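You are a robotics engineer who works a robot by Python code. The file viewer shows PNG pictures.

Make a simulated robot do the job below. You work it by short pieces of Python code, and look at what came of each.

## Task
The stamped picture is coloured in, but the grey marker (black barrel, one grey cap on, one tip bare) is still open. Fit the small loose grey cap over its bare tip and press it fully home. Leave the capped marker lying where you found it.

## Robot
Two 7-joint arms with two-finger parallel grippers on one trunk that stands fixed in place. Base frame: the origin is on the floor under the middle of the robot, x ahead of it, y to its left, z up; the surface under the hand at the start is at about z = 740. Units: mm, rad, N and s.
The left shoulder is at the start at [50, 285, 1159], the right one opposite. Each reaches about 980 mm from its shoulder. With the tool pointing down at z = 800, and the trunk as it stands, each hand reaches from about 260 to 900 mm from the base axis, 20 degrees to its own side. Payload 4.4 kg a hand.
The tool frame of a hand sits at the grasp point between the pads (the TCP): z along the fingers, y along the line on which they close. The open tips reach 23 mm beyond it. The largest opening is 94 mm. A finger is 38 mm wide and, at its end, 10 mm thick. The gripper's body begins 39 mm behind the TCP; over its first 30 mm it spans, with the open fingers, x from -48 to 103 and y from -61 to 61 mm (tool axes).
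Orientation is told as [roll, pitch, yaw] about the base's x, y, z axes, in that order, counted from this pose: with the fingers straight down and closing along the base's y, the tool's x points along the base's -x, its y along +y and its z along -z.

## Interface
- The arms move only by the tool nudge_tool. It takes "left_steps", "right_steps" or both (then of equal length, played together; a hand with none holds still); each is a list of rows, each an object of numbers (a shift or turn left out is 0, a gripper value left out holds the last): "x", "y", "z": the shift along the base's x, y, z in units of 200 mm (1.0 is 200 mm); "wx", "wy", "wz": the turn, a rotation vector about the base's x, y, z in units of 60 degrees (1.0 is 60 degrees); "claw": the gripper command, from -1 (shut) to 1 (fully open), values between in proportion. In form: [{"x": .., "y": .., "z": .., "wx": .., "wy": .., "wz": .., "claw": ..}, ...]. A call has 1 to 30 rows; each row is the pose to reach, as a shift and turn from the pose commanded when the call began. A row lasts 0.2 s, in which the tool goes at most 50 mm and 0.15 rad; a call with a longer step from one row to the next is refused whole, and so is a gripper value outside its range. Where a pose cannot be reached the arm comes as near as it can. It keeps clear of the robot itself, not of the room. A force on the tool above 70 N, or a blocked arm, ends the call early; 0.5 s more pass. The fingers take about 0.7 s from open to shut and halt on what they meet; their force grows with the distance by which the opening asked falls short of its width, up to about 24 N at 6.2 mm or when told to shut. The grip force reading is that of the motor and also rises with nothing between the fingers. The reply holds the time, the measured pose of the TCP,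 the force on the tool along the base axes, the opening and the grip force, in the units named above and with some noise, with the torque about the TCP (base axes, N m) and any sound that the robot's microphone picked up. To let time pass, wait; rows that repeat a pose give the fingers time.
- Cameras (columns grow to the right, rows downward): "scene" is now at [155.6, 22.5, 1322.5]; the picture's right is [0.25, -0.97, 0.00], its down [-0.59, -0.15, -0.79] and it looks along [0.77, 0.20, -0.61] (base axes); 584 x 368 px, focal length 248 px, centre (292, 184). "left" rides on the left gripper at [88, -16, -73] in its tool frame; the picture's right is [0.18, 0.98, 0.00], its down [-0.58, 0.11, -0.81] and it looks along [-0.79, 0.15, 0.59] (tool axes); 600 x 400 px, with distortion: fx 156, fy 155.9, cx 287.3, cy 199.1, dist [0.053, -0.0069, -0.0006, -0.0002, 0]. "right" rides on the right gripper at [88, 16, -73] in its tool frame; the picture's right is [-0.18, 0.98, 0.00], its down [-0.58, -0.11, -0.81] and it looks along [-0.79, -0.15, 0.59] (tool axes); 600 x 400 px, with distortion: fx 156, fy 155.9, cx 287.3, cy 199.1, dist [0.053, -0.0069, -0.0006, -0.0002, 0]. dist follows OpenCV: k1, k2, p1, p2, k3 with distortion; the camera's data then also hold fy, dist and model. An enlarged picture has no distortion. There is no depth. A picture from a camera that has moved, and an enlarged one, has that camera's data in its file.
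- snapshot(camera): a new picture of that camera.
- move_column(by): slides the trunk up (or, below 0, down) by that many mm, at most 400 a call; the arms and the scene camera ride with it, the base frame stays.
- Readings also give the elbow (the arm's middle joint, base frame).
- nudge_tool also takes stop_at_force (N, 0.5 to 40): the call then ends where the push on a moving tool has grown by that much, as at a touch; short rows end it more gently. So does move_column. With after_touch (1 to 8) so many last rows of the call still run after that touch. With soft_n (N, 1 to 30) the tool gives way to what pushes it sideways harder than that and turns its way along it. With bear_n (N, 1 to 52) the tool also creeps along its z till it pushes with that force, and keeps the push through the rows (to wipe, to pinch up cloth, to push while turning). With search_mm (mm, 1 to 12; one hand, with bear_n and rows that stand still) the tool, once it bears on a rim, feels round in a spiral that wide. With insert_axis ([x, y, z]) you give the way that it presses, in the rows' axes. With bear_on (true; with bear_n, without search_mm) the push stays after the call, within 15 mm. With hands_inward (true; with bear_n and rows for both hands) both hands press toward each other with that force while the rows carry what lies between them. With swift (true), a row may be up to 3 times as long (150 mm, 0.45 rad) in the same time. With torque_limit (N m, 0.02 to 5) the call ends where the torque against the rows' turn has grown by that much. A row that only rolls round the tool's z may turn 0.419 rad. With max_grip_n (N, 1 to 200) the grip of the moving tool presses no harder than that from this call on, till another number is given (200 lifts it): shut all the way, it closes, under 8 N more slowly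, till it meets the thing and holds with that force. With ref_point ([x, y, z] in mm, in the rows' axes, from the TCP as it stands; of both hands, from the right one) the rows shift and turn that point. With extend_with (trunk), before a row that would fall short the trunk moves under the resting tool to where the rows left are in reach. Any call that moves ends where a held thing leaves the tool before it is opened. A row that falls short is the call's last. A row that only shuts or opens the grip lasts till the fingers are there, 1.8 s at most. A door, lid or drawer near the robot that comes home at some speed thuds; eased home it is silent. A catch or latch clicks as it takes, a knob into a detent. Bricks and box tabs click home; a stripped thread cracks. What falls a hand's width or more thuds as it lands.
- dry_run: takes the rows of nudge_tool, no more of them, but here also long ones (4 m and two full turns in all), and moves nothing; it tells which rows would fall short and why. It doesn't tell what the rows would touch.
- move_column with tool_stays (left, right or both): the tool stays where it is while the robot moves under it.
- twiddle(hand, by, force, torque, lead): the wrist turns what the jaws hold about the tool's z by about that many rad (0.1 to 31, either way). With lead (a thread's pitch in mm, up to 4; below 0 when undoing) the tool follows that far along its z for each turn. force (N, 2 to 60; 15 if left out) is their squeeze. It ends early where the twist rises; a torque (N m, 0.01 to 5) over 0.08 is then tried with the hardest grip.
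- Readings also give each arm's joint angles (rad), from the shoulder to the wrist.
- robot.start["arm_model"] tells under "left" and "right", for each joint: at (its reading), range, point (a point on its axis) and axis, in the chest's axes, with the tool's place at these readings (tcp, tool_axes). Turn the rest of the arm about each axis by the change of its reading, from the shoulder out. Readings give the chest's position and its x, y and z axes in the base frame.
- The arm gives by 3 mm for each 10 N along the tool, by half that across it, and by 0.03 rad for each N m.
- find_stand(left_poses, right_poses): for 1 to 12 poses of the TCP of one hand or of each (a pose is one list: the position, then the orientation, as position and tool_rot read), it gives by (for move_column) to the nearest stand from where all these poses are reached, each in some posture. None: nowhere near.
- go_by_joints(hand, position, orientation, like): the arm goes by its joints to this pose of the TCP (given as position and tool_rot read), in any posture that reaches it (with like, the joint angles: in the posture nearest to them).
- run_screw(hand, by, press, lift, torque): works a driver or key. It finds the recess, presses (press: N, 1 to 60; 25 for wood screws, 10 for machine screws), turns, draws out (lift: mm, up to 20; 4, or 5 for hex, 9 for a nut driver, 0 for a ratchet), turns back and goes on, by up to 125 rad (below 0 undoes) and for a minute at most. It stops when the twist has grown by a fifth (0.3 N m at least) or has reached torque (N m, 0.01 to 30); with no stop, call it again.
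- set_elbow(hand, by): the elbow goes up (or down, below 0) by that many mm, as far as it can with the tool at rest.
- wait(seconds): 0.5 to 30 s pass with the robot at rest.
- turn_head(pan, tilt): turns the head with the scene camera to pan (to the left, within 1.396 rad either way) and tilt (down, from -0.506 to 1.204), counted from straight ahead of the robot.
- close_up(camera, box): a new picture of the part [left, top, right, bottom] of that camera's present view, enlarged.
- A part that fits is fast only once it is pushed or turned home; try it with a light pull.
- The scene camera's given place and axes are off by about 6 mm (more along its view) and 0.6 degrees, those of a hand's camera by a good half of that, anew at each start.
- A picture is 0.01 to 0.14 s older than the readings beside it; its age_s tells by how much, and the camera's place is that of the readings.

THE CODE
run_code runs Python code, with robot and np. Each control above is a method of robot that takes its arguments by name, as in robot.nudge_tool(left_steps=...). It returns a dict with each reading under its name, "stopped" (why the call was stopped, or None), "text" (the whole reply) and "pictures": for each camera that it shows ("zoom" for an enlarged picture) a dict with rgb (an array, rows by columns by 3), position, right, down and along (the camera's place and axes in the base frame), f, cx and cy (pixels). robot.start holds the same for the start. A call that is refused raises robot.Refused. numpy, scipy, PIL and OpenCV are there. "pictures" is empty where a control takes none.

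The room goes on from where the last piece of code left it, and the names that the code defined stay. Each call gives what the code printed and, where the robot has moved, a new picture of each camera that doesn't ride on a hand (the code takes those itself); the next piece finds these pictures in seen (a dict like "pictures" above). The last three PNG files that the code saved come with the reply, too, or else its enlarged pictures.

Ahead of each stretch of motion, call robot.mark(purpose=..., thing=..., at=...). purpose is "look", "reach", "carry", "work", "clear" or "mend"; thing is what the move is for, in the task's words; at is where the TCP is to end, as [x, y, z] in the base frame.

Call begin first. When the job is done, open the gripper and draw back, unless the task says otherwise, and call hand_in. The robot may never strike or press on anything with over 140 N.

Request:
begin()

```text
The code runs in /workdir/runs/start0.
clock: 0.0
left_position: [469.7, 544.5, 985.1]
left_tool_rot: [0.001, 0.0, 0.001]
left_force: [0.4, -0.4, -0.3]
left_wrist_torque: [-0.01, -0.01, 0.03]
left_gripper_width: 93.9
left_finger_force: 0.0
left_joint angles: [0.353, 1.316, -0.215, 1.953, 1.4, -1.794, 0.435]
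left_elbow: [107.4, 692.8, 1061.8]
right_position: [611.7, 18.0, 958.2]
right_tool_rot: [0.0, 0.001, -0.001]
right_force: [-0.1, 0.4, 0.5]
right_wrist_torque: [0.02, 0.02, -0.01]
right_gripper_width: 94.0
right_finger_force: 0.1
right_joint angles: [1.457, 0.209, -1.51, 1.449, -1.686, 1.593, -1.908]
right_elbow: [462.6, -354.4, 1111.8]
trunk travel left (down, up): [-238.0, 325.0]
chest position: [0.5, 0.2, 1158.8]
chest axes: [[1.0, 0.0, 0.0], [0.0, 1.0, 0.0], [0.0, 0.0, 1.0]]
head pan, tilt: [0.25, 0.66]
at 0 s; pictures: scene
```

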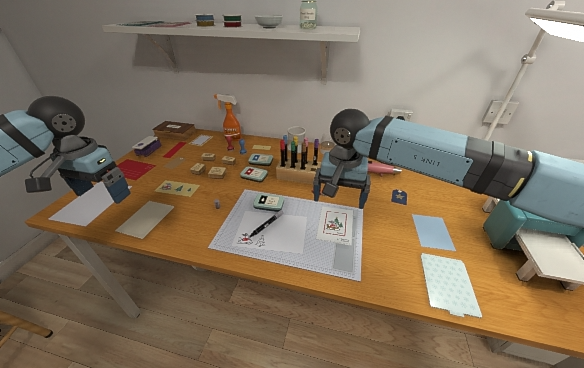

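```python
from PIL import Image
import cv2
def save(p,name,scale=1):
    im=Image.fromarray(p['rgb'].astype(np.uint8))
    if scale!=1: im=im.resize((int(im.width*scale),int(im.height*scale)),Image.LANCZOS)
    im.save(name)
print(robot.start.keys())
p=robot.start['pictures']['scene']
print({k:v for k,v in p.items() if k!='rgb'})
z=robot.close_up(camera='scene',box=[190,170,310,260])
print(z.keys(), z['text'])
z1=z['pictures']['zoom']; print({k:v for k,v in z1.items() if k!='rgb'}, z1['rgb'].shape)
save(z1,'a.png')
l=robot.snapshot(camera='left')['pictures']['left']; save(l,'l.png',1.5)
r=robot.snapshot(camera='right')['pictures']['right']; save(r,'r.png',1.5)
print({k:v for k,v in l.items() if k!='rgb'})
print({k:v for k,v in r.items() if k!='rgb'})
print(robot.start['arm_model'])
```

```text
dict_keys(['stopped', 'text', 'clock', 'left_position', 'left_tool_rot', 'left_force', 'left_wrist_torque', 'left_gripper_width', 'left_finger_force', 'left_joint angles', 'left_elbow', 'right_position', 'right_tool_rot', 'right_force', 'right_wrist_torque', 'right_gripper_width', 'right_finger_force', 'right_joint angles', 'right_elbow', 'trunk travel left (down, up)', 'chest position', 'chest axes', 'head pan, tilt', 'pictures', 'arm_model'])
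{'position': array([ 155.6,   22.5, 1322.5]), 'right': array([ 0.2469, -0.969 ,  0.    ]), 'down': array([-0.5937, -0.1513, -0.7904]), 'along': array([ 0.7659,  0.1951, -0.6126]), 'f': 248.3, 'cx': 292.0, 'cy': 184.0, 'age_s': 0.023}
dict_keys(['stopped', 'text', '4.09 times; it has an f, cx and cy of its own', 'pictures']) 4.09 times; it has an f, cx and cy of its own
{'position': array([ 155.6,   22.5, 1322.5]), 'right': array([ 0.2469, -0.969 ,  0.    ]), 'down': array([-0.5937, -0.1513, -0.7904]), 'along': array([ 0.7659,  0.1951, -0.6126]), 'f': 1015.4, 'cx': 463.7, 'cy': 57.2, 'age_s': 0.023} (368, 584, 3)
{'position': array([ 381.4,  528.1, 1056.6]), 'right': array([-1.834e-01,  9.830e-01,  1.000e-04]), 'down': array([0.5823, 0.1086, 0.8057]), 'along': array([ 0.792 ,  0.1479, -0.5924]), 'f': 156.0, 'cx': 287.3, 'cy': 199.1, 'fy': 155.9, 'dist': array([ 0.053 , -0.0069, -0.0006, -0.0002,  0.    ]), 'model': 'radial', 'age_s': 0.042}
{'position': array([ 525.7,   34.4, 1029.6]), 'right': array([ 1.841e-01,  9.829e-01, -3.000e-04]), 'down': array([ 0.582 , -0.1088,  0.8059]), 'along': array([ 0.7922, -0.1485, -0.592 ]), 'f': 156.0, 'cx': 287.3, 'cy': 199.1, 'fy': 155.9, 'dist': array([ 0.053 , -0.0069, -0.0006, -0.0002,  0.    ]), 'model': 'radial', 'age_s': 0.029}
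{'left': {'at': [0.35221, 1.31528, -0.21537, 1.9525, 1.39888, -1.79385, 0.43459], 'range': [[-1.15192, 2.96706], [-0.40143, 2.56563], [-2.56563, 2.56563], [0.03491, 2.51327], [-2.86234, 2.86234], [-2.00713, 2.00713], [-3.00197, 3.00197]], 'point': [[50.0, 209.4, 0.0], [50.0, 285.0, 0.0], [61.0, 406.9, -29.9], [106.4, 690.3, -96.7], [228.6, 655.3, -71.8], [469.2, 543.6, -11.6], [469.2, 543.6, -66.6]], 'axis': [[0.0, -1.0, 0.0], [0.9386, 0.0, 0.345], [-0.0872, -0.9676, 0.2372], [0.1256, -0.2468, -0.9609], [-0.8846, 0.4105, -0.2211], [-0.4209, -0.9071, 0.0], [0.0001, -0.0001, 1.0]], 'slides': [False, False, False, False, False, False, False], 'tcp': [469.2, 543.6, -173.6], 'tool_axes': [[-1.0, -0.0001, 0.0001], [-0.0001, 1.0, 0.0001], [-0.0001, 0.0001, -1.0]]}, 'right': {'at': [1.4577, 0.20874, -1.50971, 1.44793, -1.68529, 1.59418, -1.90712], 'range': [[-1.15192, 2.96706], [-0.40143, 2.56563], [-2.56563, 2.56563], [0.03491, 2.51327], [-2.86234, 2.86234], [-2.00713, 2.00713], [-3.00197, 3.00197]], 'point': [[50.0, -209.4, 0.0], [50.0, -285.0, 0.0], [172.5, -311.1, -13.9], [462.5, -352.5, -45.6], [523.5, -238.2, -44.9], [613.2, 18.5, -38.5], [613.2, 18.5, -93.5]], 'axis': [[0.0, -1.0, 0.0], [-0.1129, 0.0, -0.9936], [0.9721, -0.2072, -0.1104], [0.1001, -0.0598, 0.9932], [0.3298, 0.9437, 0.0236], [-0.944, 0.3299, 0.0], [0.0, 0.0001, -1.0]], 'slides': [False, False, False, False, False, False, False], 'tcp': [613.2, 18.5, -200.5], 'tool_axes': [[-1.0, 0.0, 0.0], [0.0, 1.0, 0.0001], [0.0, 0.0001, -1.0]]}}
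at 0 s; pictures: a.png, l.png, r.png
```

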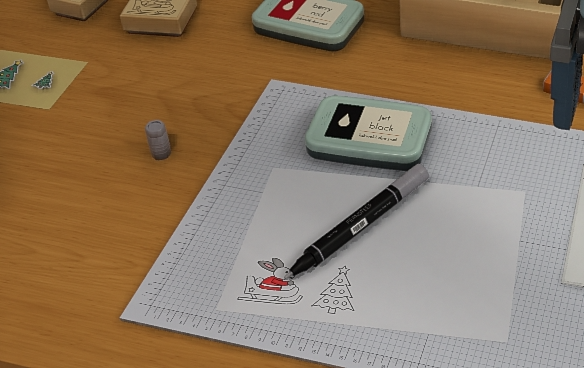

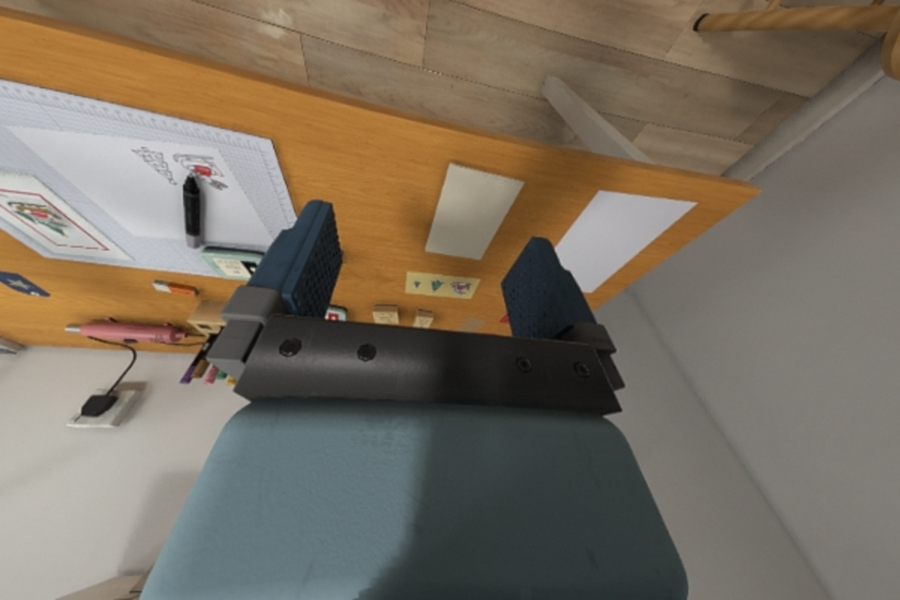

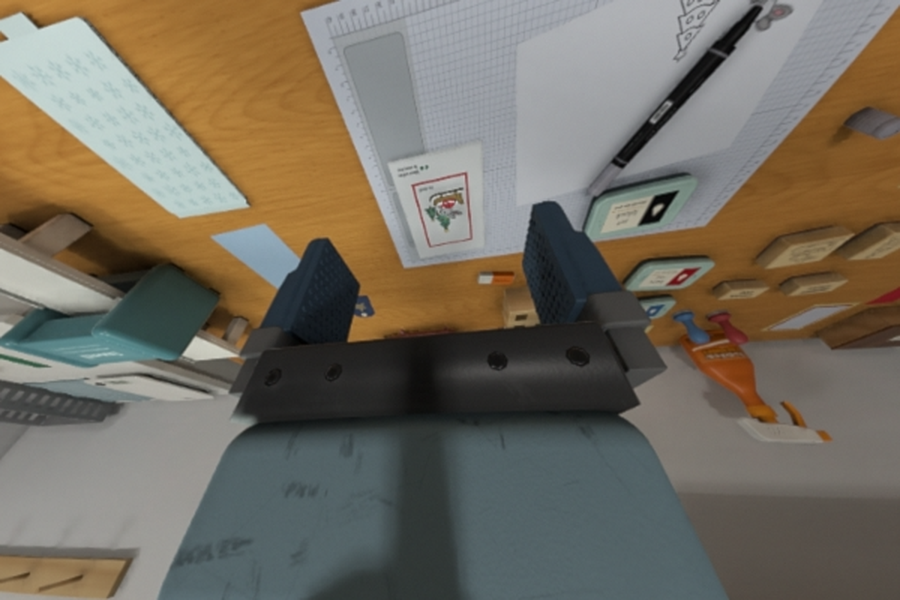

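```python
def cu(cam,box,name=None,scale=2):
    z=robot.close_up(camera=cam,box=box)['pictures']['zoom']
    if name: save(z,name,scale)
    print(name,{k:v for k,v in z.items() if k in('f','cx','cy','position')},z['rgb'].shape)
    return z
zc=cu('scene',[198,192,238,217],'a.png')
zm=cu('scene',[235,205,298,245],'b.png')
zrc=cu('right',[540,60,600,100],'c.png')
```

```text
a.png {'position': array([ 155.6,   22.5, 1322.5]), 'f': 3625.5, 'cx': 1372.4, 'cy': -115.3} (368, 584, 3)
b.png {'position': array([ 155.6,   22.5, 1322.5]), 'f': 2284.6, 'cx': 526.6, 'cy': -193.2} (368, 584, 3)
c.png {'position': array([ 525.7,   34.4, 1029.6]), 'f': 1664.4, 'cx': -2445.7, 'cy': 1352.6} (396, 600, 3)
at 0 s; pictures: a.png, b.png, c.png
```

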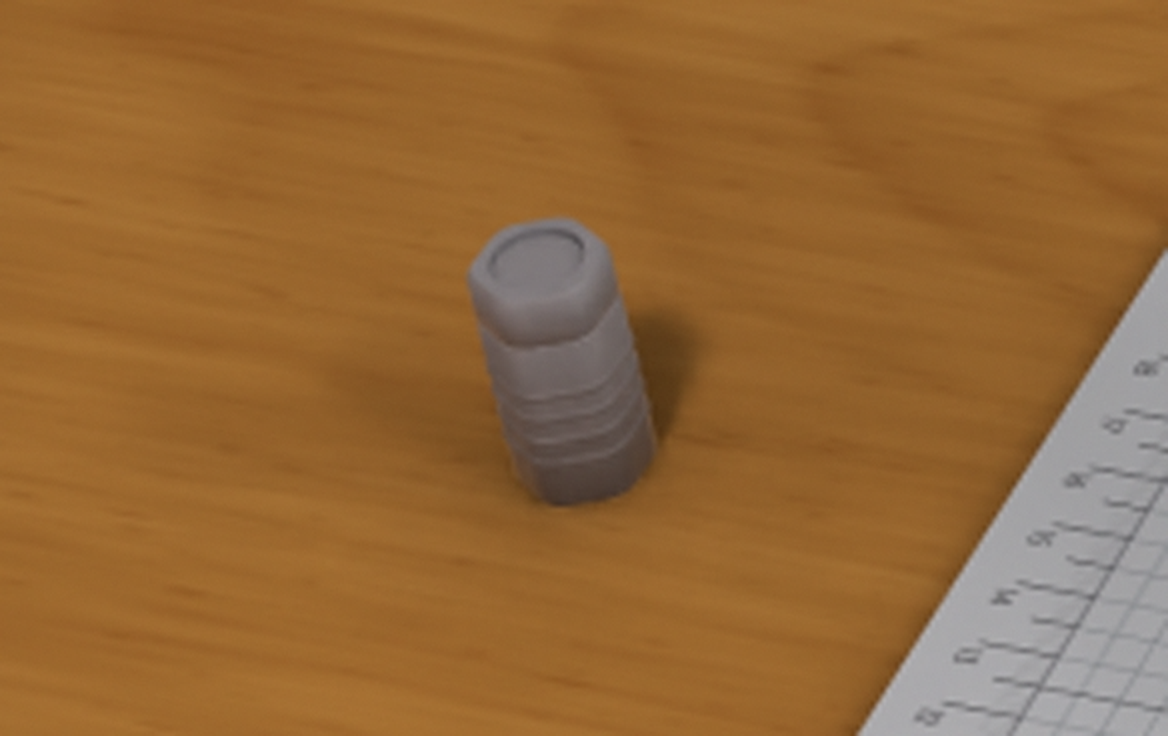

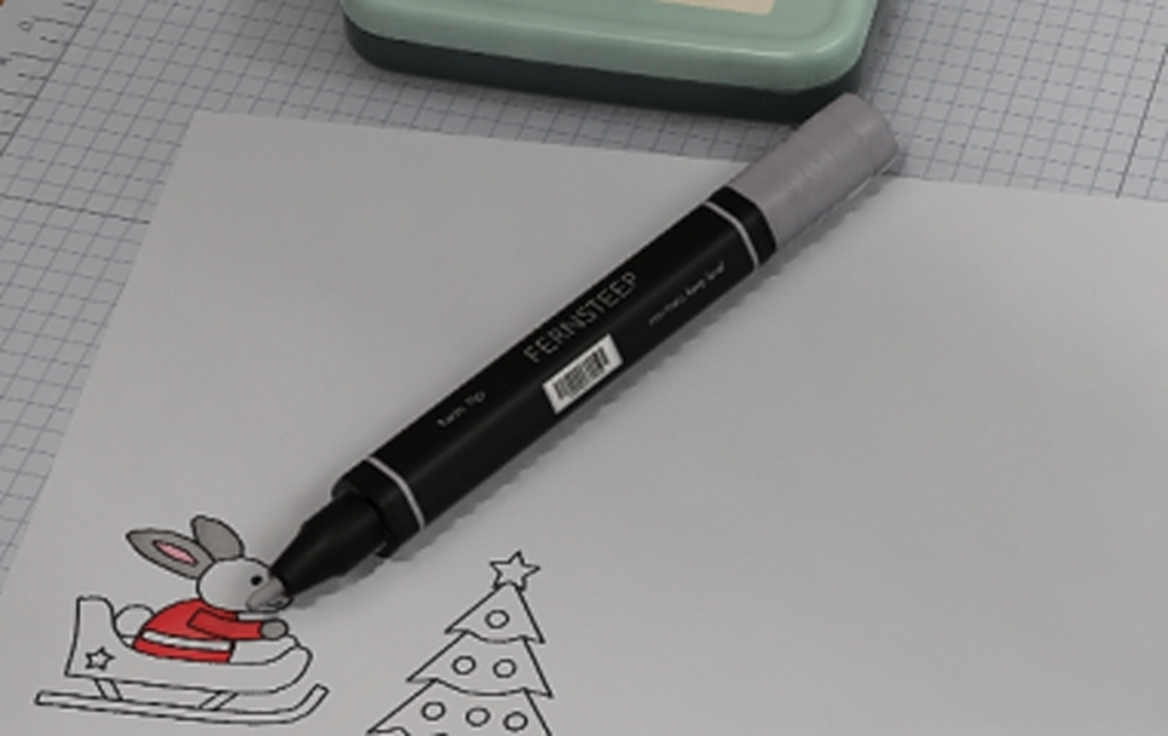

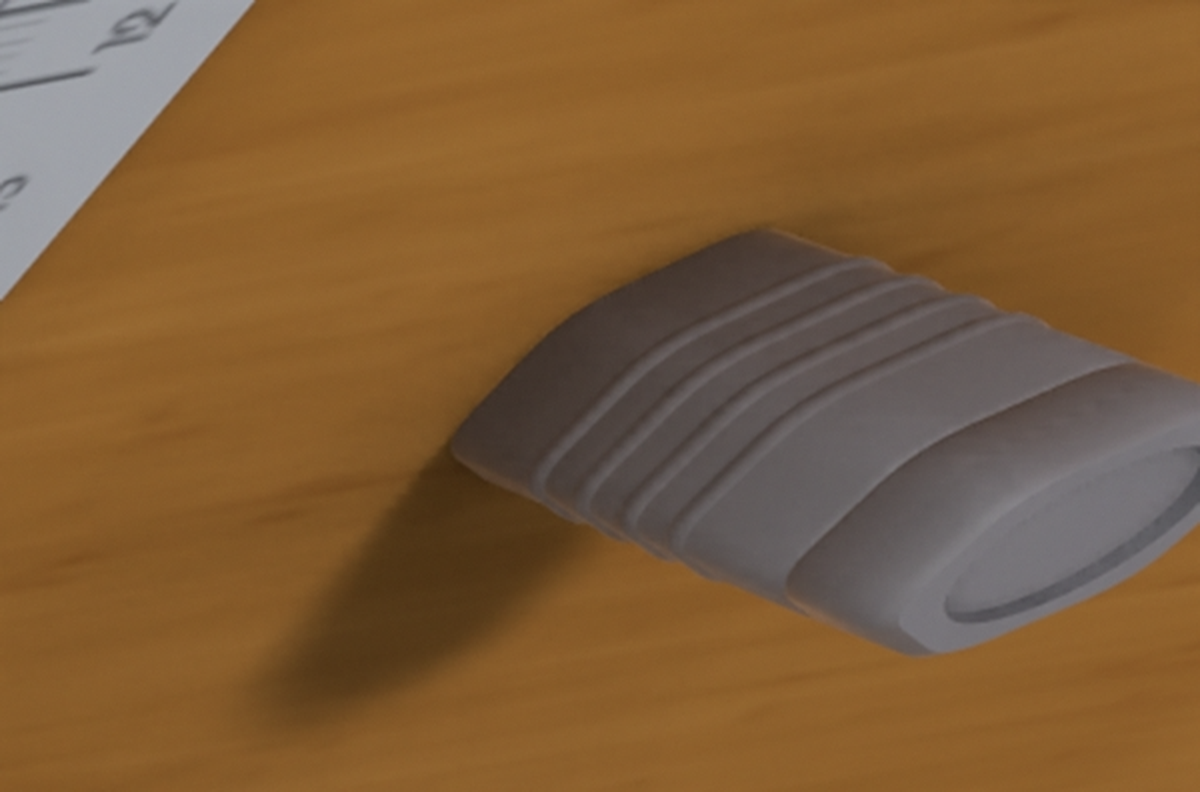

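```python
def ray(p,u,v):
    x=(u-p['cx'])/p['f']; y=(v-p['cy'])/p.get('fy',p['f'])
    if 'dist' in p and p['dist'] is not None and np.any(p['dist']):
        K=np.array([[p['f'],0,p['cx']],[0,p['fy'],p['cy']],[0,0,1]])
        x,y=cv2.undistortPointsIter(np.array([[[u,v]]],float),K,np.array(p['dist']),None,None,(3,100,1e-9))[0,0]
    d=p['along']+x*p['right']+y*p['down']
    return np.array(p['position'],float),d/np.linalg.norm(d)
def onz(p,u,v,z):
    o,d=ray(p,u,v); return o+d*(z-o[2])/d[2]
def tri(*rs):
    A=np.zeros((3,3));b=np.zeros(3)
    for o,d in rs:
        M=np.eye(3)-np.outer(d,d);A+=M;b+=M@o
    x=np.linalg.solve(A,b)
    return x,[float(np.linalg.norm(np.cross(x-o,d))) for o,d in rs]
def proj(p,X):
    v=np.array(X,float)-p['position']; z=v@p['along']
    x=v@p['right']/z;y=v@p['down']/z
    if 'dist' in p and p['dist'] is not None and np.any(p['dist']):
        k1,k2,p1,p2,k3=p['dist'];r2=x*x+y*y;s=1+k1*r2+k2*r2*r2+k3*r2**3
        x,y=x*s+2*p1*x*y+p2*(r2+2*x*x),y*s+p1*(r2+2*y*y)+2*p2*x*y
    return np.array([p['cx']+p['f']*x,p['cy']+p.get('fy',p['f'])*y])
np.set_printoptions(precision=2,suppress=True)
print(zrc.keys())
print('cap top',tri(ray(zc,538/2,260/2),ray(zrc,1082/2,533/2)))
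print('cap base',onz(zc,586/2,455/2,740))
for n,(u,v) in dict(tip=(250,603),shoulder=(365,517),sh2=(745,220),end=(878,128)).items(): print(n,onz(zm,u/2,v/2,751))
zrm=cu('right',[370,0,550,140],'a.png')
zlm=cu('left',[80,105,180,172],'b.png')
zs=cu('scene',[130,130,400,300],'c.png')
```

```text
dict_keys(['position', 'right', 'down', 'along', 'f', 'cx', 'cy', 'age_s', 'rgb'])
cap top (array([694.69, 419.74, 772.64]), [1.499997325805913, 1.499997325806056])
cap base [694.81 420.21 740.  ]
tip [588.69 265.08 751.  ]
shoulder [610.   253.76 751.  ]
sh2 [689.63 213.97 751.  ]
end [717.33 197.82 751.  ]
a.png {'position': array([ 525.7,   34.4, 1029.6]), 'f': 468.2, 'cx': -178.0, 'cy': 557.9} (396, 600, 3)
b.png {'position': array([ 381.4,  528.1, 1056.6]), 'f': 944.7, 'cx': 1200.9, 'cy': 548.7} (396, 600, 3)
c.png {'position': array([ 155.6,   22.5, 1322.5]), 'f': 537.1, 'cx': 350.4, 'cy': 116.9} (368, 584, 3)
at 0 s; pictures: a.png, b.png, c.png
```

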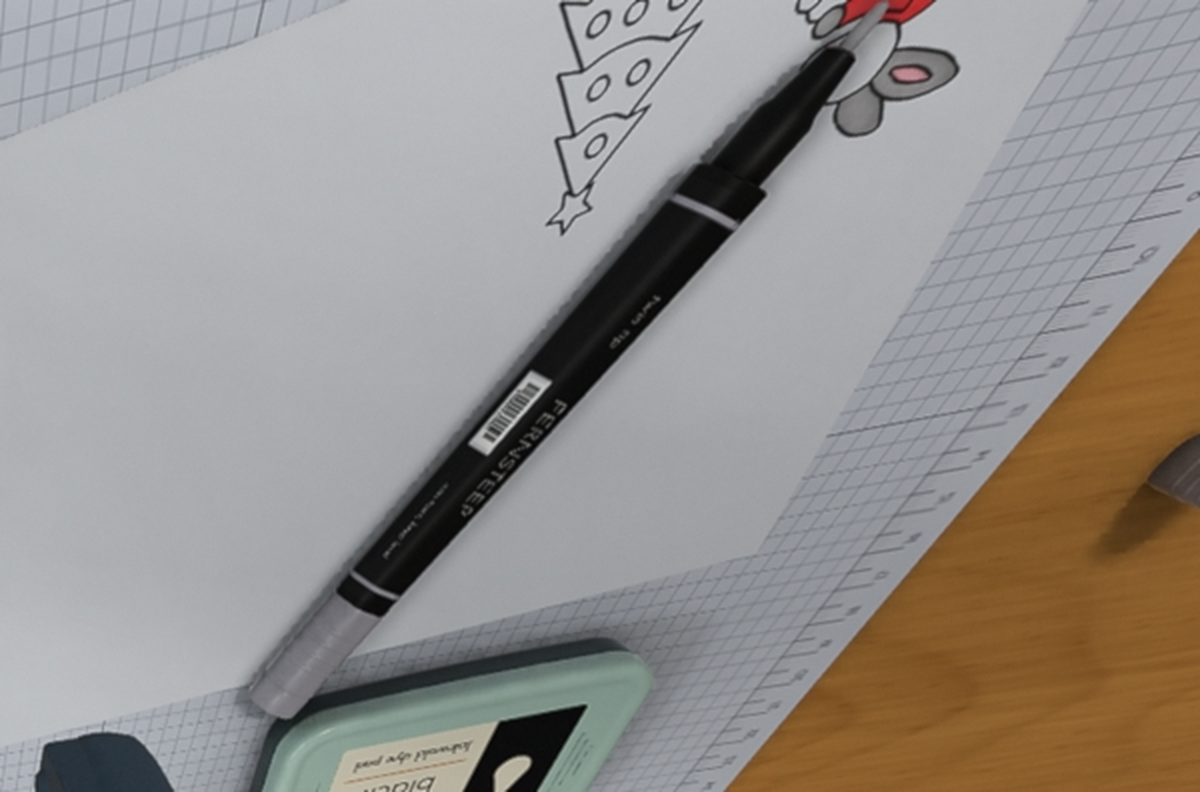

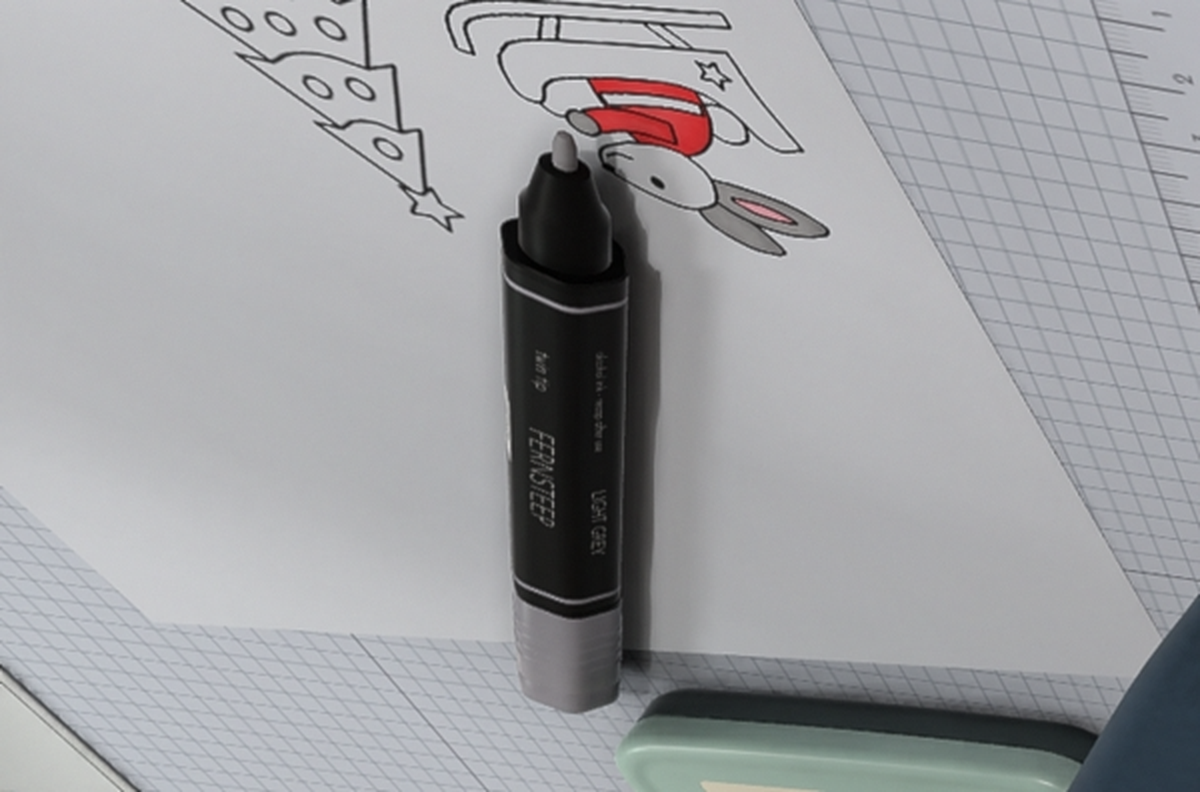

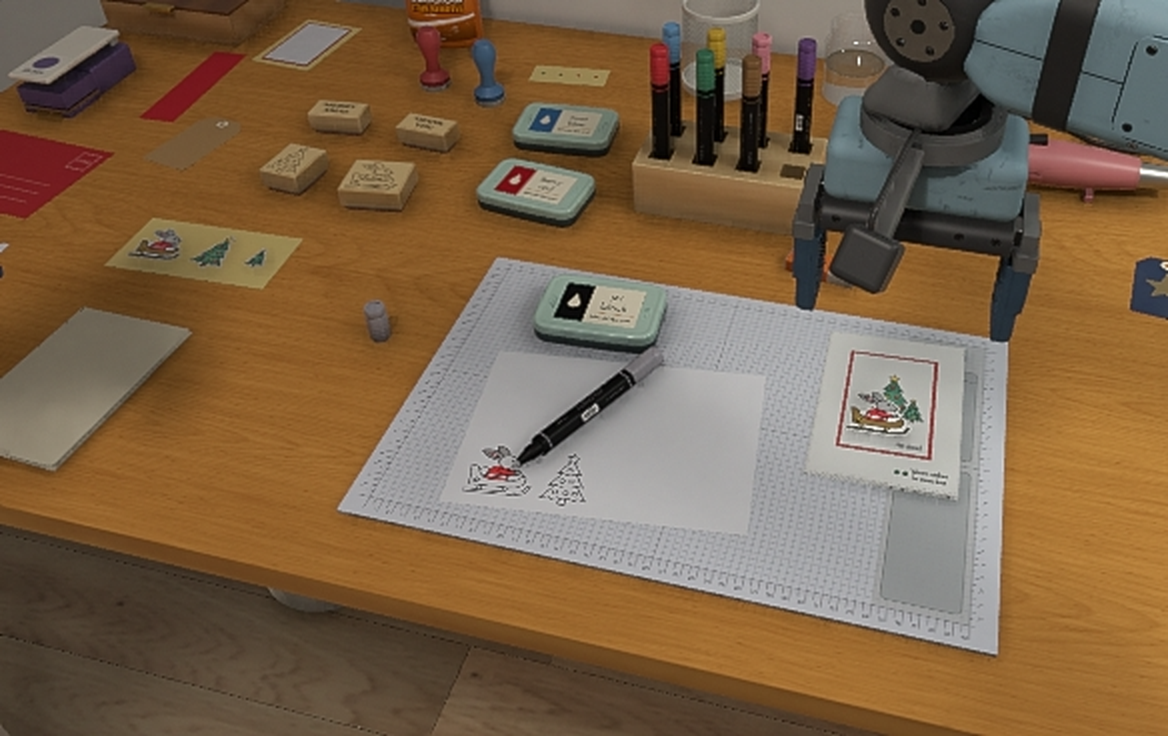

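```python
def T3(a,b,c):
    rs=[ray(p,q[0]/2,q[1]/2) for p,q in zip((zm,zrm,zlm),(a,b,c)) if q]
    return tri(*rs), tri(*rs[1:])
print('star',T3((516,570),(570,209),(433,208)))
print('tip',T3((250,605),(886,3),(562,135)))
print('cone end',T3((280,578),(840,55),(565,168)))
print('shoulder',T3((362,520),(731,178),(565,250)))
print('sh2',T3((745,222),(362,603),(567,592)))
print('end',T3((876,126),(268,702),(570,688)))
print('paper corner',T3((195,112),(757,553),(1188,680)))
for nm,p,uv in (('r',zrm,[(886,3),(731,178),(362,603),(268,702)]),('l',zlm,[(562,135),(565,250),(567,592),(570,688)])):
    print(nm,[onz(p,u/2,v/2,750.5) for u,v in uv])
# widths
print(np.linalg.norm(onz(zm,370/2,457/2,750)-onz(zm,424/2,527/2,750)), np.linalg.norm(onz(zlm,503/2,275/2,750)-onz(zlm,628/2,300/2,750)))
print('cap w',(620-470)/2/zc['f']*((np.array([694.7,419.7,768])-zc['position'])@zc['along']))
```

```text
star ((array([611.15, 228.57, 743.01]), [0.6727155400075268, 0.3759607404875095, 0.7910830372135109]), (array([611.06, 228.33, 742.62]), [0.49025698328631123, 0.49025698328637035]))
tip ((array([587.34, 264.69, 751.45]), [0.5071573135961974, 0.24131475260527294, 0.724684697456588]), (array([587.15, 264.8 , 751.24]), [0.46701995909145444, 0.46701995909142024]))
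cone end ((array([593.55, 261.91, 751.31]), [0.7097331515875761, 0.20637046211006974, 0.8395253466768096]), (array([593.35, 261.84, 750.94]), [0.48143461419797434, 0.48143461419793965]))
shoulder ((array([609.32, 253.7 , 750.94]), [0.3114427150619927, 0.5998258410977823, 0.6089634446283531]), (array([609.39, 253.47, 750.84]), [0.5700638406906502, 0.5700638406908674]))
sh2 ((array([689.39, 213.01, 751.77]), [0.9770533194722641, 1.351101986348889, 0.7324311371414719]), (array([689.82, 212.5 , 751.85]), [0.9298894153808274, 0.9298894153805901]))
end ((array([718.33, 197.76, 750.73]), [0.7001882466701066, 0.7788574637108293, 0.46630860960963605]), (array([718.63, 197.29, 750.6 ]), [0.4747628646004783, 0.47476286460048944]))
paper corner ((array([699.76, 321.75, 743.27]), [1.0515573732307155, 1.547872804745164, 0.5443654430664916]), (array([700.1 , 321.7 , 743.69]), [1.0309858576428639, 1.0309858576431046]))
r [array([587.77, 265.67, 750.5 ]), array([610.07, 254.07, 750.5 ]), array([691.68, 213.9 , 750.5 ]), array([719.26, 197.61, 750.5 ])]
l [array([587.11, 264.21, 750.5 ]), array([608.97, 253.26, 750.5 ]), array([689.9, 211.5, 750.5]), array([718.05, 197.42, 750.5 ])]
18.34487177624419 18.59605448530212
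cap w 17.17164067025238
at 0 s; pictures: none, as the robot has not moved
```

```python
from scipy.spatial.transform import Rotation as Rot, Slerp
c=[onz(zrc,u/2,v/2,740) for u,v in [(452,450),(570,318),(762,230)]]
print(c,[np.degrees(np.arctan2(*(c[i+1]-c[i])[1::-1])) for i in range(2)],[np.linalg.norm(c[i+1]-c[i]) for i in range(2)])
c=[onz(zrc,u/2,v/2,740) for u,v in [(470,420),(540,345),(610,293),(730,237)]]
print([np.degrees(np.arctan2(*(c[i+1]-c[i])[1::-1])) for i in (0,2)])
R0=np.diag([-1.,1,-1])
def Rof(rpy): return Rot.from_euler('xyz',rpy).as_matrix()@R0
def rpy_of(R): return Rot.from_matrix(R@R0.T).as_euler('xyz')
def Ryaw(d): return Rof([0,0,np.radians(d)])
S=robot.start
cmd={h:[np.array(S[h+'_position'],float),Rof(S[h+'_tool_rot'])] for h in('left','right')}
def row(h,P,R,claw=None):
    d=(np.array(P)-cmd[h][0])/200; w=Rot.from_matrix(R@cmd[h][1].T).as_rotvec()/np.radians(60)
    r=dict(x=d[0],y=d[1],z=d[2],wx=w[0],wy=w[1],wz=w[2])
    if claw is not None: r['claw']=claw
    return {k:float(v) for k,v in r.items()}
def cl(w): return w/94*2-1
sh=np.array([609.3,253.6,751]); sh2=np.array([689.6,212.7,751]); u0=(sh-sh2)/np.linalg.norm(sh-sh2)
yawM=np.degrees(np.arctan2(-u0[1],-u0[0])); print(yawM)
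G=sh-58*u0; print(G)
def meet(yaw,el,J):
    hdir=Ryaw(yaw)[:,0]; up=np.array([0,0,1.]); e=np.radians(el)
    a=np.cos(e)*hdir+np.sin(e)*up; zr=np.sin(e)*hdir-np.cos(e)*up
    RR=np.c_[a,np.cross(zr,a),zr]
    zl=-a; xl=-RR[:,1]; RL=np.c_[xl,np.cross(zl,xl),zl]
    return a,RR,RL
for yaw,el in [(-70,40),(-80,45),(-65,30)]:
    J=np.array([630,280,860.]); a,RR,RL=meet(yaw,el,J)
    print(yaw,el,a,rpy_of(RR),rpy_of(RL))
    L=[row('left',[694.7,419.8,830],Ryaw(10)),row('left',[694.7,419.8,770],Ryaw(10)),row('left',[694.7,419.8,830],Ryaw(10)),row('left',J+a*75,RL),row('left',J+a*30,RL)]
    Rr=[row('right',G+[0,0,70],Ryaw(yawM)),row('right',G+[0,0,16],Ryaw(yawM)),row('right',G+[0,0,60],Ryaw(yawM)),row('right',J-58*a,RR),row('right',J-58*a,RR)]
    print(robot.dry_run(left_steps=L,right_steps=Rr)['text'])
```

```text
[array([702.09, 416.72, 740.  ]), array([693.18, 415.97, 740.  ]), array([689.02, 423.62, 740.  ])] [np.float64(-175.16618606393334), np.float64(118.51155358174692)] [np.float64(8.945165737579213), np.float64(8.704212085047756)]
[np.float64(-177.70955357063352), np.float64(119.49584421436236)]
-26.991562749192255
[660.98 227.28 751.  ]
-70 40 [-0.26  0.72  0.64] [ 0.    0.7  -1.22] [-0.87  0.    0.35]
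right hand would fall short: row 1, 2, 3, 4 (row 1: joint 2 at its end (1 is at the shoulder); short by 20.0 mm and 0.035 rad; another posture of the arm reaches the last pose; with extend_with the robot looks for a place from which the rows are in reach)
-80 45 [-0.12  0.7   0.71] [ 0.    0.79 -1.4 ] [-0.79  0.    0.17]
right hand would fall short: row 1, 2, 3, 4 (row 1: joint 2 at its end (1 is at the shoulder); short by 20.0 mm and 0.035 rad; another posture of the arm reaches the last pose; with extend_with the robot looks for a place from which the rows are in reach)
-65 30 [-0.37  0.78  0.5 ] [ 0.    0.52 -1.13] [-1.05  0.    0.44]
right hand would fall short: row 1, 2, 3, 4 (row 1: joint 2 at its end (1 is at the shoulder); short by 20.0 mm and 0.035 rad; another posture of the arm reaches the last pose; with extend_with the robot looks for a place from which the rows are in reach)
at 0 s; pictures: scene
```

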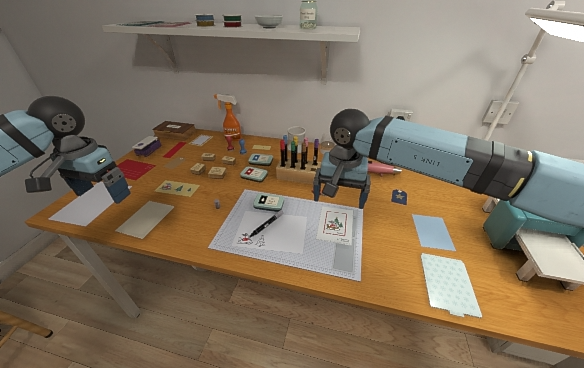

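```python
def pose(P,R): return [float(x) for x in list(P)+list(rpy_of(R))]
for s in (45,58,70):
    Gs=sh-s*u0
    o=robot.find_stand(right_poses=[pose(Gs+[0,0,17],Ryaw(yawM)),pose(Gs+[0,0,60],Ryaw(yawM))])
    print(s,o['text'])
AM=robot.start['arm_model']
def fk(h,q,cz=1158.8,pts=False):
    m=AM[h]; R=np.eye(3); t=np.zeros(3); P=[]
    for i in range(7):
        a=np.array(m['axis'][i]);a=a/np.linalg.norm(a);p=np.array(m['point'][i])
        P.append(R@p+t+[0,0,cz])
        Ri=Rot.from_rotvec(a*(q[i]-m['at'][i])).as_matrix()
        t=R@(p-Ri@p)+t; R=R@Ri
    X=R@np.array(m['tcp'])+t+[0,0,cz]; RT=R@np.array(m['tool_axes']).T
    return (X,RT,P) if pts else (X,RT)
from scipy.optimize import least_squares
def ik(h,P,R,cz,q0=None,mar=0.02):
    m=AM[h]; rg=np.array(m['range']); q0=np.array(m['at'] if q0 is None else q0)
    q0=np.clip(q0,rg[:,0]+mar+1e-4,rg[:,1]-mar-1e-4)
    def f(q):
        X,RT=fk(h,q,cz); return np.r_[X-P,300*Rot.from_matrix(RT@R.T).as_rotvec(),0.3*(q-q0)]
    s=least_squares(f,q0,bounds=(rg[:,0]+mar,rg[:,1]-mar)); return s.x,np.linalg.norm(s.fun[:6])
for dz in (0,-60,-100,-150,-200,-235):
    for lean in (0,5,10,15):
        R=Rot.from_rotvec(-u0*np.radians(lean)).as_matrix()@Ryaw(yawM)
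        q,e=ik('right',G-17*R[:,2],R,1158.8+dz)
        print(dz,lean,R[:,2],q,round(e,1),fk('right',q,1158.8+dz,True)[2][3])
```

```text
45 by: None
58 by: None
70 by: None
0 0 [ 0.  0. -1.] [ 1.21 -0.38 -1.57  0.56 -1.87  1.32 -1.69] 28.0 [ 407.75 -110.09 1023.83]
0 5 [ 0.04  0.08 -1.  ] [ 1.21 -0.38 -1.57  0.55 -1.86  1.25 -1.71] 15.0 [ 407.19 -110.09 1022.37]
0 10 [ 0.08  0.15 -0.98] [ 1.2  -0.38 -1.57  0.54 -1.85  1.18 -1.72] 2.2 [ 406.44 -110.09 1020.43]
0 15 [ 0.12  0.23 -0.97] [ 1.19 -0.32 -1.58  0.64 -1.85  1.1  -1.68] 0.0 [ 414.22 -132.1  1014.72]
-60 0 [ 0.  0. -1.] [ 1.3  -0.38 -1.57  0.6  -1.8   1.39 -1.67] 17.9 [ 418.43 -110.09  996.54]
-60 5 [ 0.04  0.08 -1.  ] [ 1.3  -0.38 -1.57  0.59 -1.79  1.32 -1.68] 4.6 [ 418.09 -110.09  995.33]
-60 10 [ 0.08  0.15 -0.98] [ 1.29 -0.34 -1.56  0.67 -1.81  1.25 -1.65] 0.0 [ 424.19 -127.42  989.52]
-60 15 [ 0.12  0.23 -0.97] [ 1.27 -0.28 -1.54  0.77 -1.84  1.18 -1.61] 0.0 [ 430.68 -150.61  981.27]
-100 0 [ 0.  0. -1.] [ 1.36 -0.38 -1.57  0.62 -1.75  1.44 -1.66] 13.0 [ 424.09 -110.09  979.68]
-100 5 [ 0.04  0.08 -1.  ] [ 1.35 -0.38 -1.55  0.62 -1.77  1.38 -1.67] 0.0 [ 423.68 -111.01  975.85]
-100 10 [ 0.08  0.15 -0.98] [ 1.34 -0.31 -1.53  0.73 -1.79  1.3  -1.62] 0.0 [ 432.85 -136.39  968.63]
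-100 15 [ 0.12  0.23 -0.97] [ 1.32 -0.26 -1.52  0.83 -1.83  1.23 -1.58] 0.0 [ 438.65 -158.3   960.36]
-150 0 [ 0.  0. -1.] [ 1.44 -0.38 -1.57  0.63 -1.68  1.49 -1.65] 8.7 [ 429.21 -110.09  959.79]
-150 5 [ 0.04  0.08 -1.  ] [ 1.42 -0.36 -1.52  0.67 -1.74  1.44 -1.64] 0.0 [ 432.11 -119.4   950.87]
-150 10 [ 0.08  0.15 -0.98] [ 1.4  -0.3  -1.5   0.78 -1.76  1.36 -1.59] 0.0 [ 440.46 -143.22  943.77]
-150 15 [ 0.12  0.23 -0.97] [ 1.38 -0.24 -1.49  0.88 -1.8   1.29 -1.56] 0.0 [ 446.01 -164.21  935.47]
-200 0 [ 0.  0. -1.] [ 1.52 -0.38 -1.57  0.64 -1.61  1.54 -1.65] 6.5 [ 431.93 -110.09  940.77]
-200 5 [ 0.04  0.08 -1.  ] [ 1.48 -0.35 -1.48  0.7  -1.71  1.5  -1.62] 0.0 [ 436.76 -123.13  927.05]
-200 10 [ 0.08  0.15 -0.98] [ 1.47 -0.29 -1.47  0.81 -1.73  1.42 -1.58] 0.0 [ 445.01 -146.24  920.04]
-200 15 [ 0.12  0.23 -0.97] [ 1.45 -0.24 -1.45  0.9  -1.76  1.35 -1.54] 0.0 [ 450.75 -166.77  911.77]
-235 0 [ 0.  0. -1.] [ 1.58 -0.38 -1.57  0.64 -1.56  1.57 -1.65] 6.2 [ 432.34 -110.09  927.69]
-235 5 [ 0.04  0.08 -1.  ] [ 1.53 -0.35 -1.46  0.71 -1.68  1.54 -1.62] 0.0 [ 437.96 -123.41  910.94]
-235 10 [ 0.08  0.15 -0.98] [ 1.51 -0.29 -1.45  0.81 -1.71  1.46 -1.58] 0.0 [ 446.46 -146.38  904.02]
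-235 15 [ 0.12  0.23 -0.97] [ 1.49 -0.24 -1.43  0.91 -1.74  1.39 -1.54] 0.0 [ 452.55 -166.82  895.82]
at 0 s; pictures: scene
```

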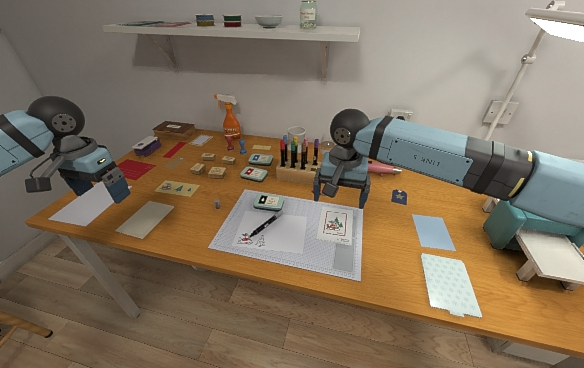

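```python
def RM(lean): return Rot.from_rotvec(-u0*np.radians(lean)).as_matrix()@Ryaw(yawM)
G=sh-56*u0
for lean in (2,3,4,5,6,7):
    R=RM(lean)
    o=robot.find_stand(right_poses=[pose(G-18*R[:,2],R),pose(G-60*R[:,2],R)],left_poses=[pose([694.7,419.8,770],Ryaw(0))])
    print(lean,o['text'])
cz=1158.8-160
for yaw,el in [(-70,40),(-80,45),(-65,30),(-55,40)]:
    J=np.array([610,240,860.]); a,RR,RL=meet(yaw,el,J)
    for h,P,R in(('right',J-56*a-18*RR[:,2],RR),('left',J+30*a,RL),('left',J+75*a,RL)):
        q,e=ik(h,P,R,cz); pts=fk(h,q,cz,True)[2]
        print(yaw,el,h,q,round(e,1),pts[3],pts[5])
print(ik('left',np.array([694.7,419.8,770]),Ryaw(0),cz))
z=cu('scene',[295,140,385,215],'a.png'); z=cu('scene',[15,130,140,210],'b.png')
```

```text
2 by: None
3 by: None
4 by: None
5 by: None
6 by: -200.0
7 by: -200.0
-70 40 right [ 1.33 -0.05 -1.26  1.09 -1.41  1.27 -0.89] 0.0 [ 457.69 -247.09  903.18] [664.26  90.97 961.89]
-70 40 left [ 0.67  0.64 -0.31  1.87  1.44 -1.5   1.06] 0.0 [276.8  532.4  745.51] [559.68 378.22 983.4 ]
-70 40 left [ 0.69  0.72 -0.27  1.89  1.53 -1.52  1.06] 0.0 [269.09 557.37 765.1 ] [ 547.89  410.61 1012.33]
-80 45 right [ 1.26  0.01 -1.23  1.23 -1.51  1.13 -0.68] 0.0 [ 452.53 -271.87  878.02] [638.99  75.66 947.68]
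-80 45 left [ 0.76  0.63 -0.37  1.79  1.51 -1.63  0.93] 0.0 [299.37 527.68 762.75] [586.41 373.71 995.75]
-80 45 left [ 0.8   0.69 -0.33  1.79  1.59 -1.67  0.93] 0.0 [297.69 547.14 782.62] [ 580.88  405.05 1027.57]
-65 30 right [ 1.4  -0.1  -1.3   1.01 -1.45  1.41 -0.94] 0.0 [ 460.89 -223.7   933.95] [668.54 114.49 987.89]
-65 30 left [ 0.56  0.63 -0.23  1.92  1.44 -1.33  1.06] 0.0 [247.64 529.98 720.01] [539.71 390.7  955.98]
-65 30 left [ 0.55  0.72 -0.17  1.95  1.54 -1.34  1.06] 0.0 [232.49 559.18 737.41] [523.24 426.02 978.48]
-55 40 right [ 1.36 -0.15 -1.24  0.86 -1.32  1.46 -1.23] 0.0 [ 454.27 -202.34  918.03] [700.98 110.09 961.89]
-55 40 left [ 0.61  0.62 -0.27  1.99  1.21 -1.46  1.31] 0.0 [264.63 523.68 727.2 ] [525.62 360.49 983.4 ]
-55 40 left [ 0.62  0.7  -0.22  2.03  1.31 -1.48  1.33] 0.0 [254.43 552.91 747.34] [ 505.85  388.72 1012.33]
(array([ 0.95,  0.68, -0.66,  1.36,  0.98, -1.89,  0.36]), np.float64(0.000578522767766706))
a.png {'position': array([ 155.6,   22.5, 1322.5]), 'f': 1218.4, 'cx': 56.5, 'cy': 215.9} (368, 584, 3)
b.png {'position': array([ 155.6,   22.5, 1322.5]), 'f': 1142.3, 'cx': 1278.7, 'cy': 248.4} (368, 584, 3)
at 0 s; pictures: scene, a.png, b.png
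```

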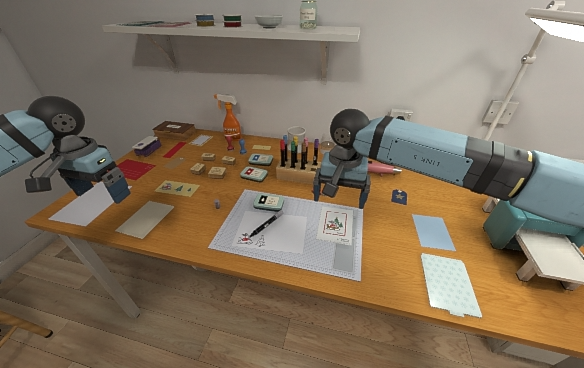

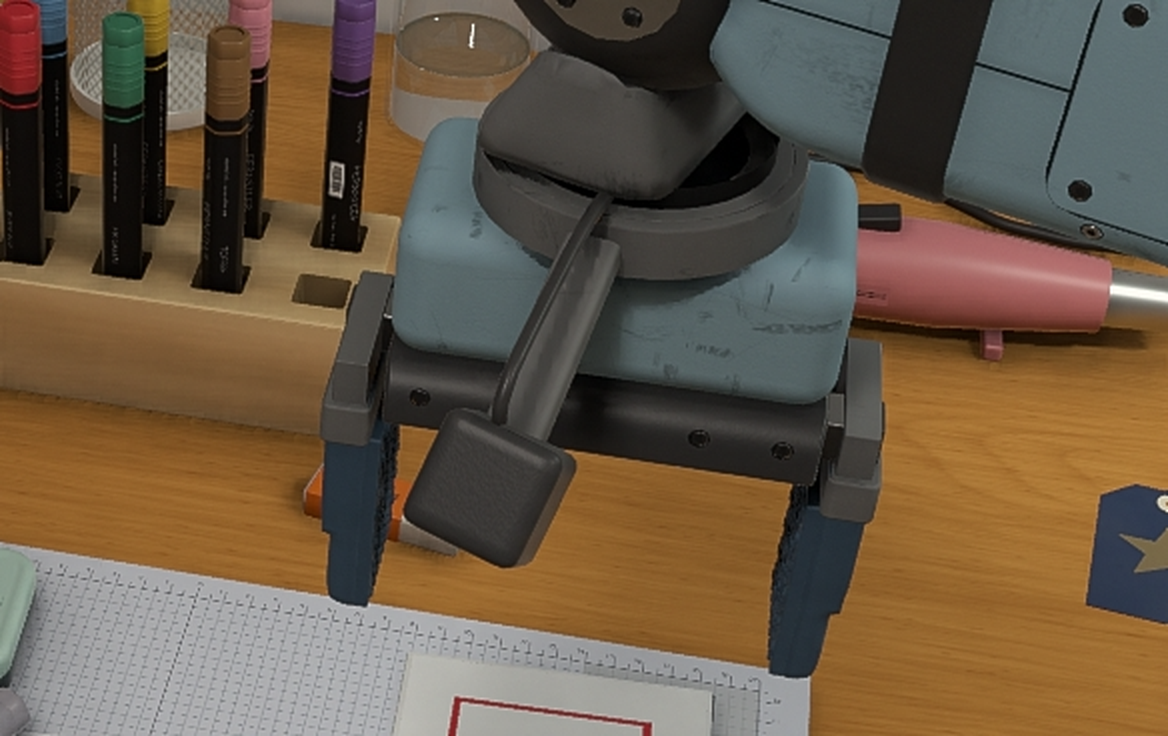

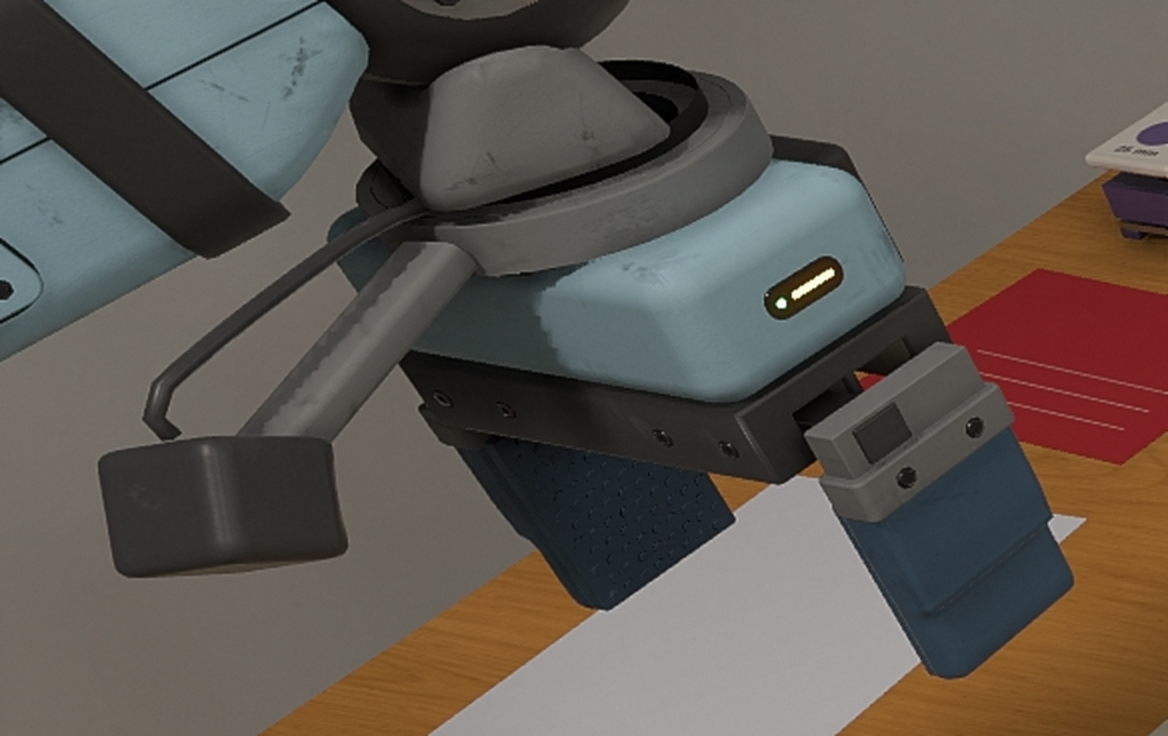

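```python
claw={'left':1.0,'right':1.0}
def path(h,wps,n,c=None,ease=True):
    # wps: list of (t in 0..1, P, R)
    from scipy.interpolate import PchipInterpolator
    ts=[0]+[w[0] for w in wps]; Ps=[cmd[h][0]]+[np.array(w[1],float) for w in wps]; Rs=[cmd[h][1]]+[w[2] for w in wps]
    fp=PchipInterpolator(ts,np.array(Ps)); sl=Slerp(ts,Rot.from_matrix(np.array(Rs)))
    rows=[]
    for i in range(1,n+1):
        t=i/n
        if ease: t=0.4*t+0.6*(3*t*t-2*t**3)
        t=min(t,1.0)
        rows.append(row(h,fp(t),sl(t).as_matrix(),None if c is None else claw[h]+(c-claw[h])*min(1,1.3*i/n)))
    return rows
def show(o):
    global last; last=o
    print('stopped:',o['stopped'],'clock',o.get('clock'))
    for h in('left','right'):
        print(h,o[h+'_position'],o[h+'_tool_rot'],'F',o[h+'_force'],'T',o[h+'_wrist_torque'],'w',o[h+'_gripper_width'],'g',o[h+'_finger_force'],'q',o[h+'_joint angles'],'elb',o[h+'_elbow'])
    for ln in o['text'].split('\n'):
        if not ln.startswith(('left_','right_','chest axes','head pan','clock','trunk')): print('  ',ln)
def go(n,L=None,R=None,cL=None,cR=None,ease=True,dry=False,**kw):
    a={}
    if L: a['left_steps']=path('left',L,n,cL,ease)
    if R: a['right_steps']=path('right',R,n,cR,ease)
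    t=robot.dry_run(**a)['text']
    if dry or 'would fall short' in t:
        print('DRY:',t); return None
    o=robot.nudge_tool(**a,**kw)
    for h,W,c in(('left',L,cL),('right',R,cR)):
        if W:
            if o['stopped']: cmd[h]=[np.array(o[h+'_position'],float),Rof(o[h+'_tool_rot'])]
            else: cmd[h]=[np.array(W[-1][1],float),W[-1][2]]
            if c is not None: claw[h]=c
    show(o); return o
G=sh-50*u0; RG=RM(6); C=np.array([694.9,420.3,0])
PR=G-58*RG[:,2]+[0,0,170]; PL=C+[0,0,812+170]
robot.mark(purpose='reach',thing='grey marker and loose grey cap',at=[float(x) for x in PR-[0,0,170]])
o=go(9,L=[(1,PL,Ryaw(1))],R=[(1,PR,RG)],cL=cl(40),cR=cl(32))
if o and not o['stopped']:
    o=robot.move_column(by=-170); show(o)
    for h in cmd: cmd[h][0]=cmd[h][0]-[0,0,170]
    print(cmd)
    save(robot.snapshot(camera='left')['pictures']['left'],'l.png',2)
    save(robot.snapshot(camera='right')['pictures']['right'],'r.png',2)
```

```text
stopped: None clock 2.4
left [694.5, 418.3, 981.0] [0.0, 0.004, 0.015] F [0.2, -0.4, -0.5] T [-0.02, -0.01, -0.01] w 40.3 g 0.0 q [1.15, 0.78, -0.916, 1.375, 1.204, -1.843, 0.461] elb [336.8, 568.7, 1042.9]
right [652.8, 223.8, 978.3] [0.106, -0.002, -0.468] F [0.4, -0.4, -0.3] T [0.03, 0.01, -0.05] w 32.0 g 0.0 q [1.487, -0.316, -1.468, 0.782, -1.719, 1.499, -1.581] elb [442.8, -137.7, 1131.4]
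   left joints allow a turn about the tool's z of: [3.491, -2.618]
   right joints allow a turn about the tool's z of: [4.538, -1.396]
   chest position: [-0.9, -0.5, 1158.7]
stopped: None clock 5.0
left [694.2, 418.4, 812.2] [0.0, 0.004, 0.016] F [0.0, 0.9, 0.1] T [0.06, -0.01, 0.02] w 40.3 g 0.1 q [1.155, 0.784, -0.923, 1.377, 1.21, -1.84, 0.463] elb [335.9, 571.1, 875.5]
right [650.8, 225.2, 809.3] [0.106, -0.002, -0.467] F [0.2, -0.2, -0.4] T [-0.01, 0.0, -0.01] w 32.0 g 0.0 q [1.487, -0.318, -1.461, 0.78, -1.724, 1.503, -1.585] elb [441.5, -131.3, 958.1]
   chest position: [-0.2, 0.0, 988.9]
{'left': [array([694.9, 420.3, 812. ]), array([[-1.  , -0.02,  0.  ],
       [-0.02,  1.  ,  0.  ],
       [ 0.  ,  0.  , -1.  ]])], 'right': [array([651.1 , 225.5 , 808.68]), array([[-0.89,  0.45,  0.05],
       [ 0.45,  0.89,  0.09],
       [ 0.  ,  0.1 , -0.99]])]}
at 5 s; pictures: scene, l.png, r.png
```

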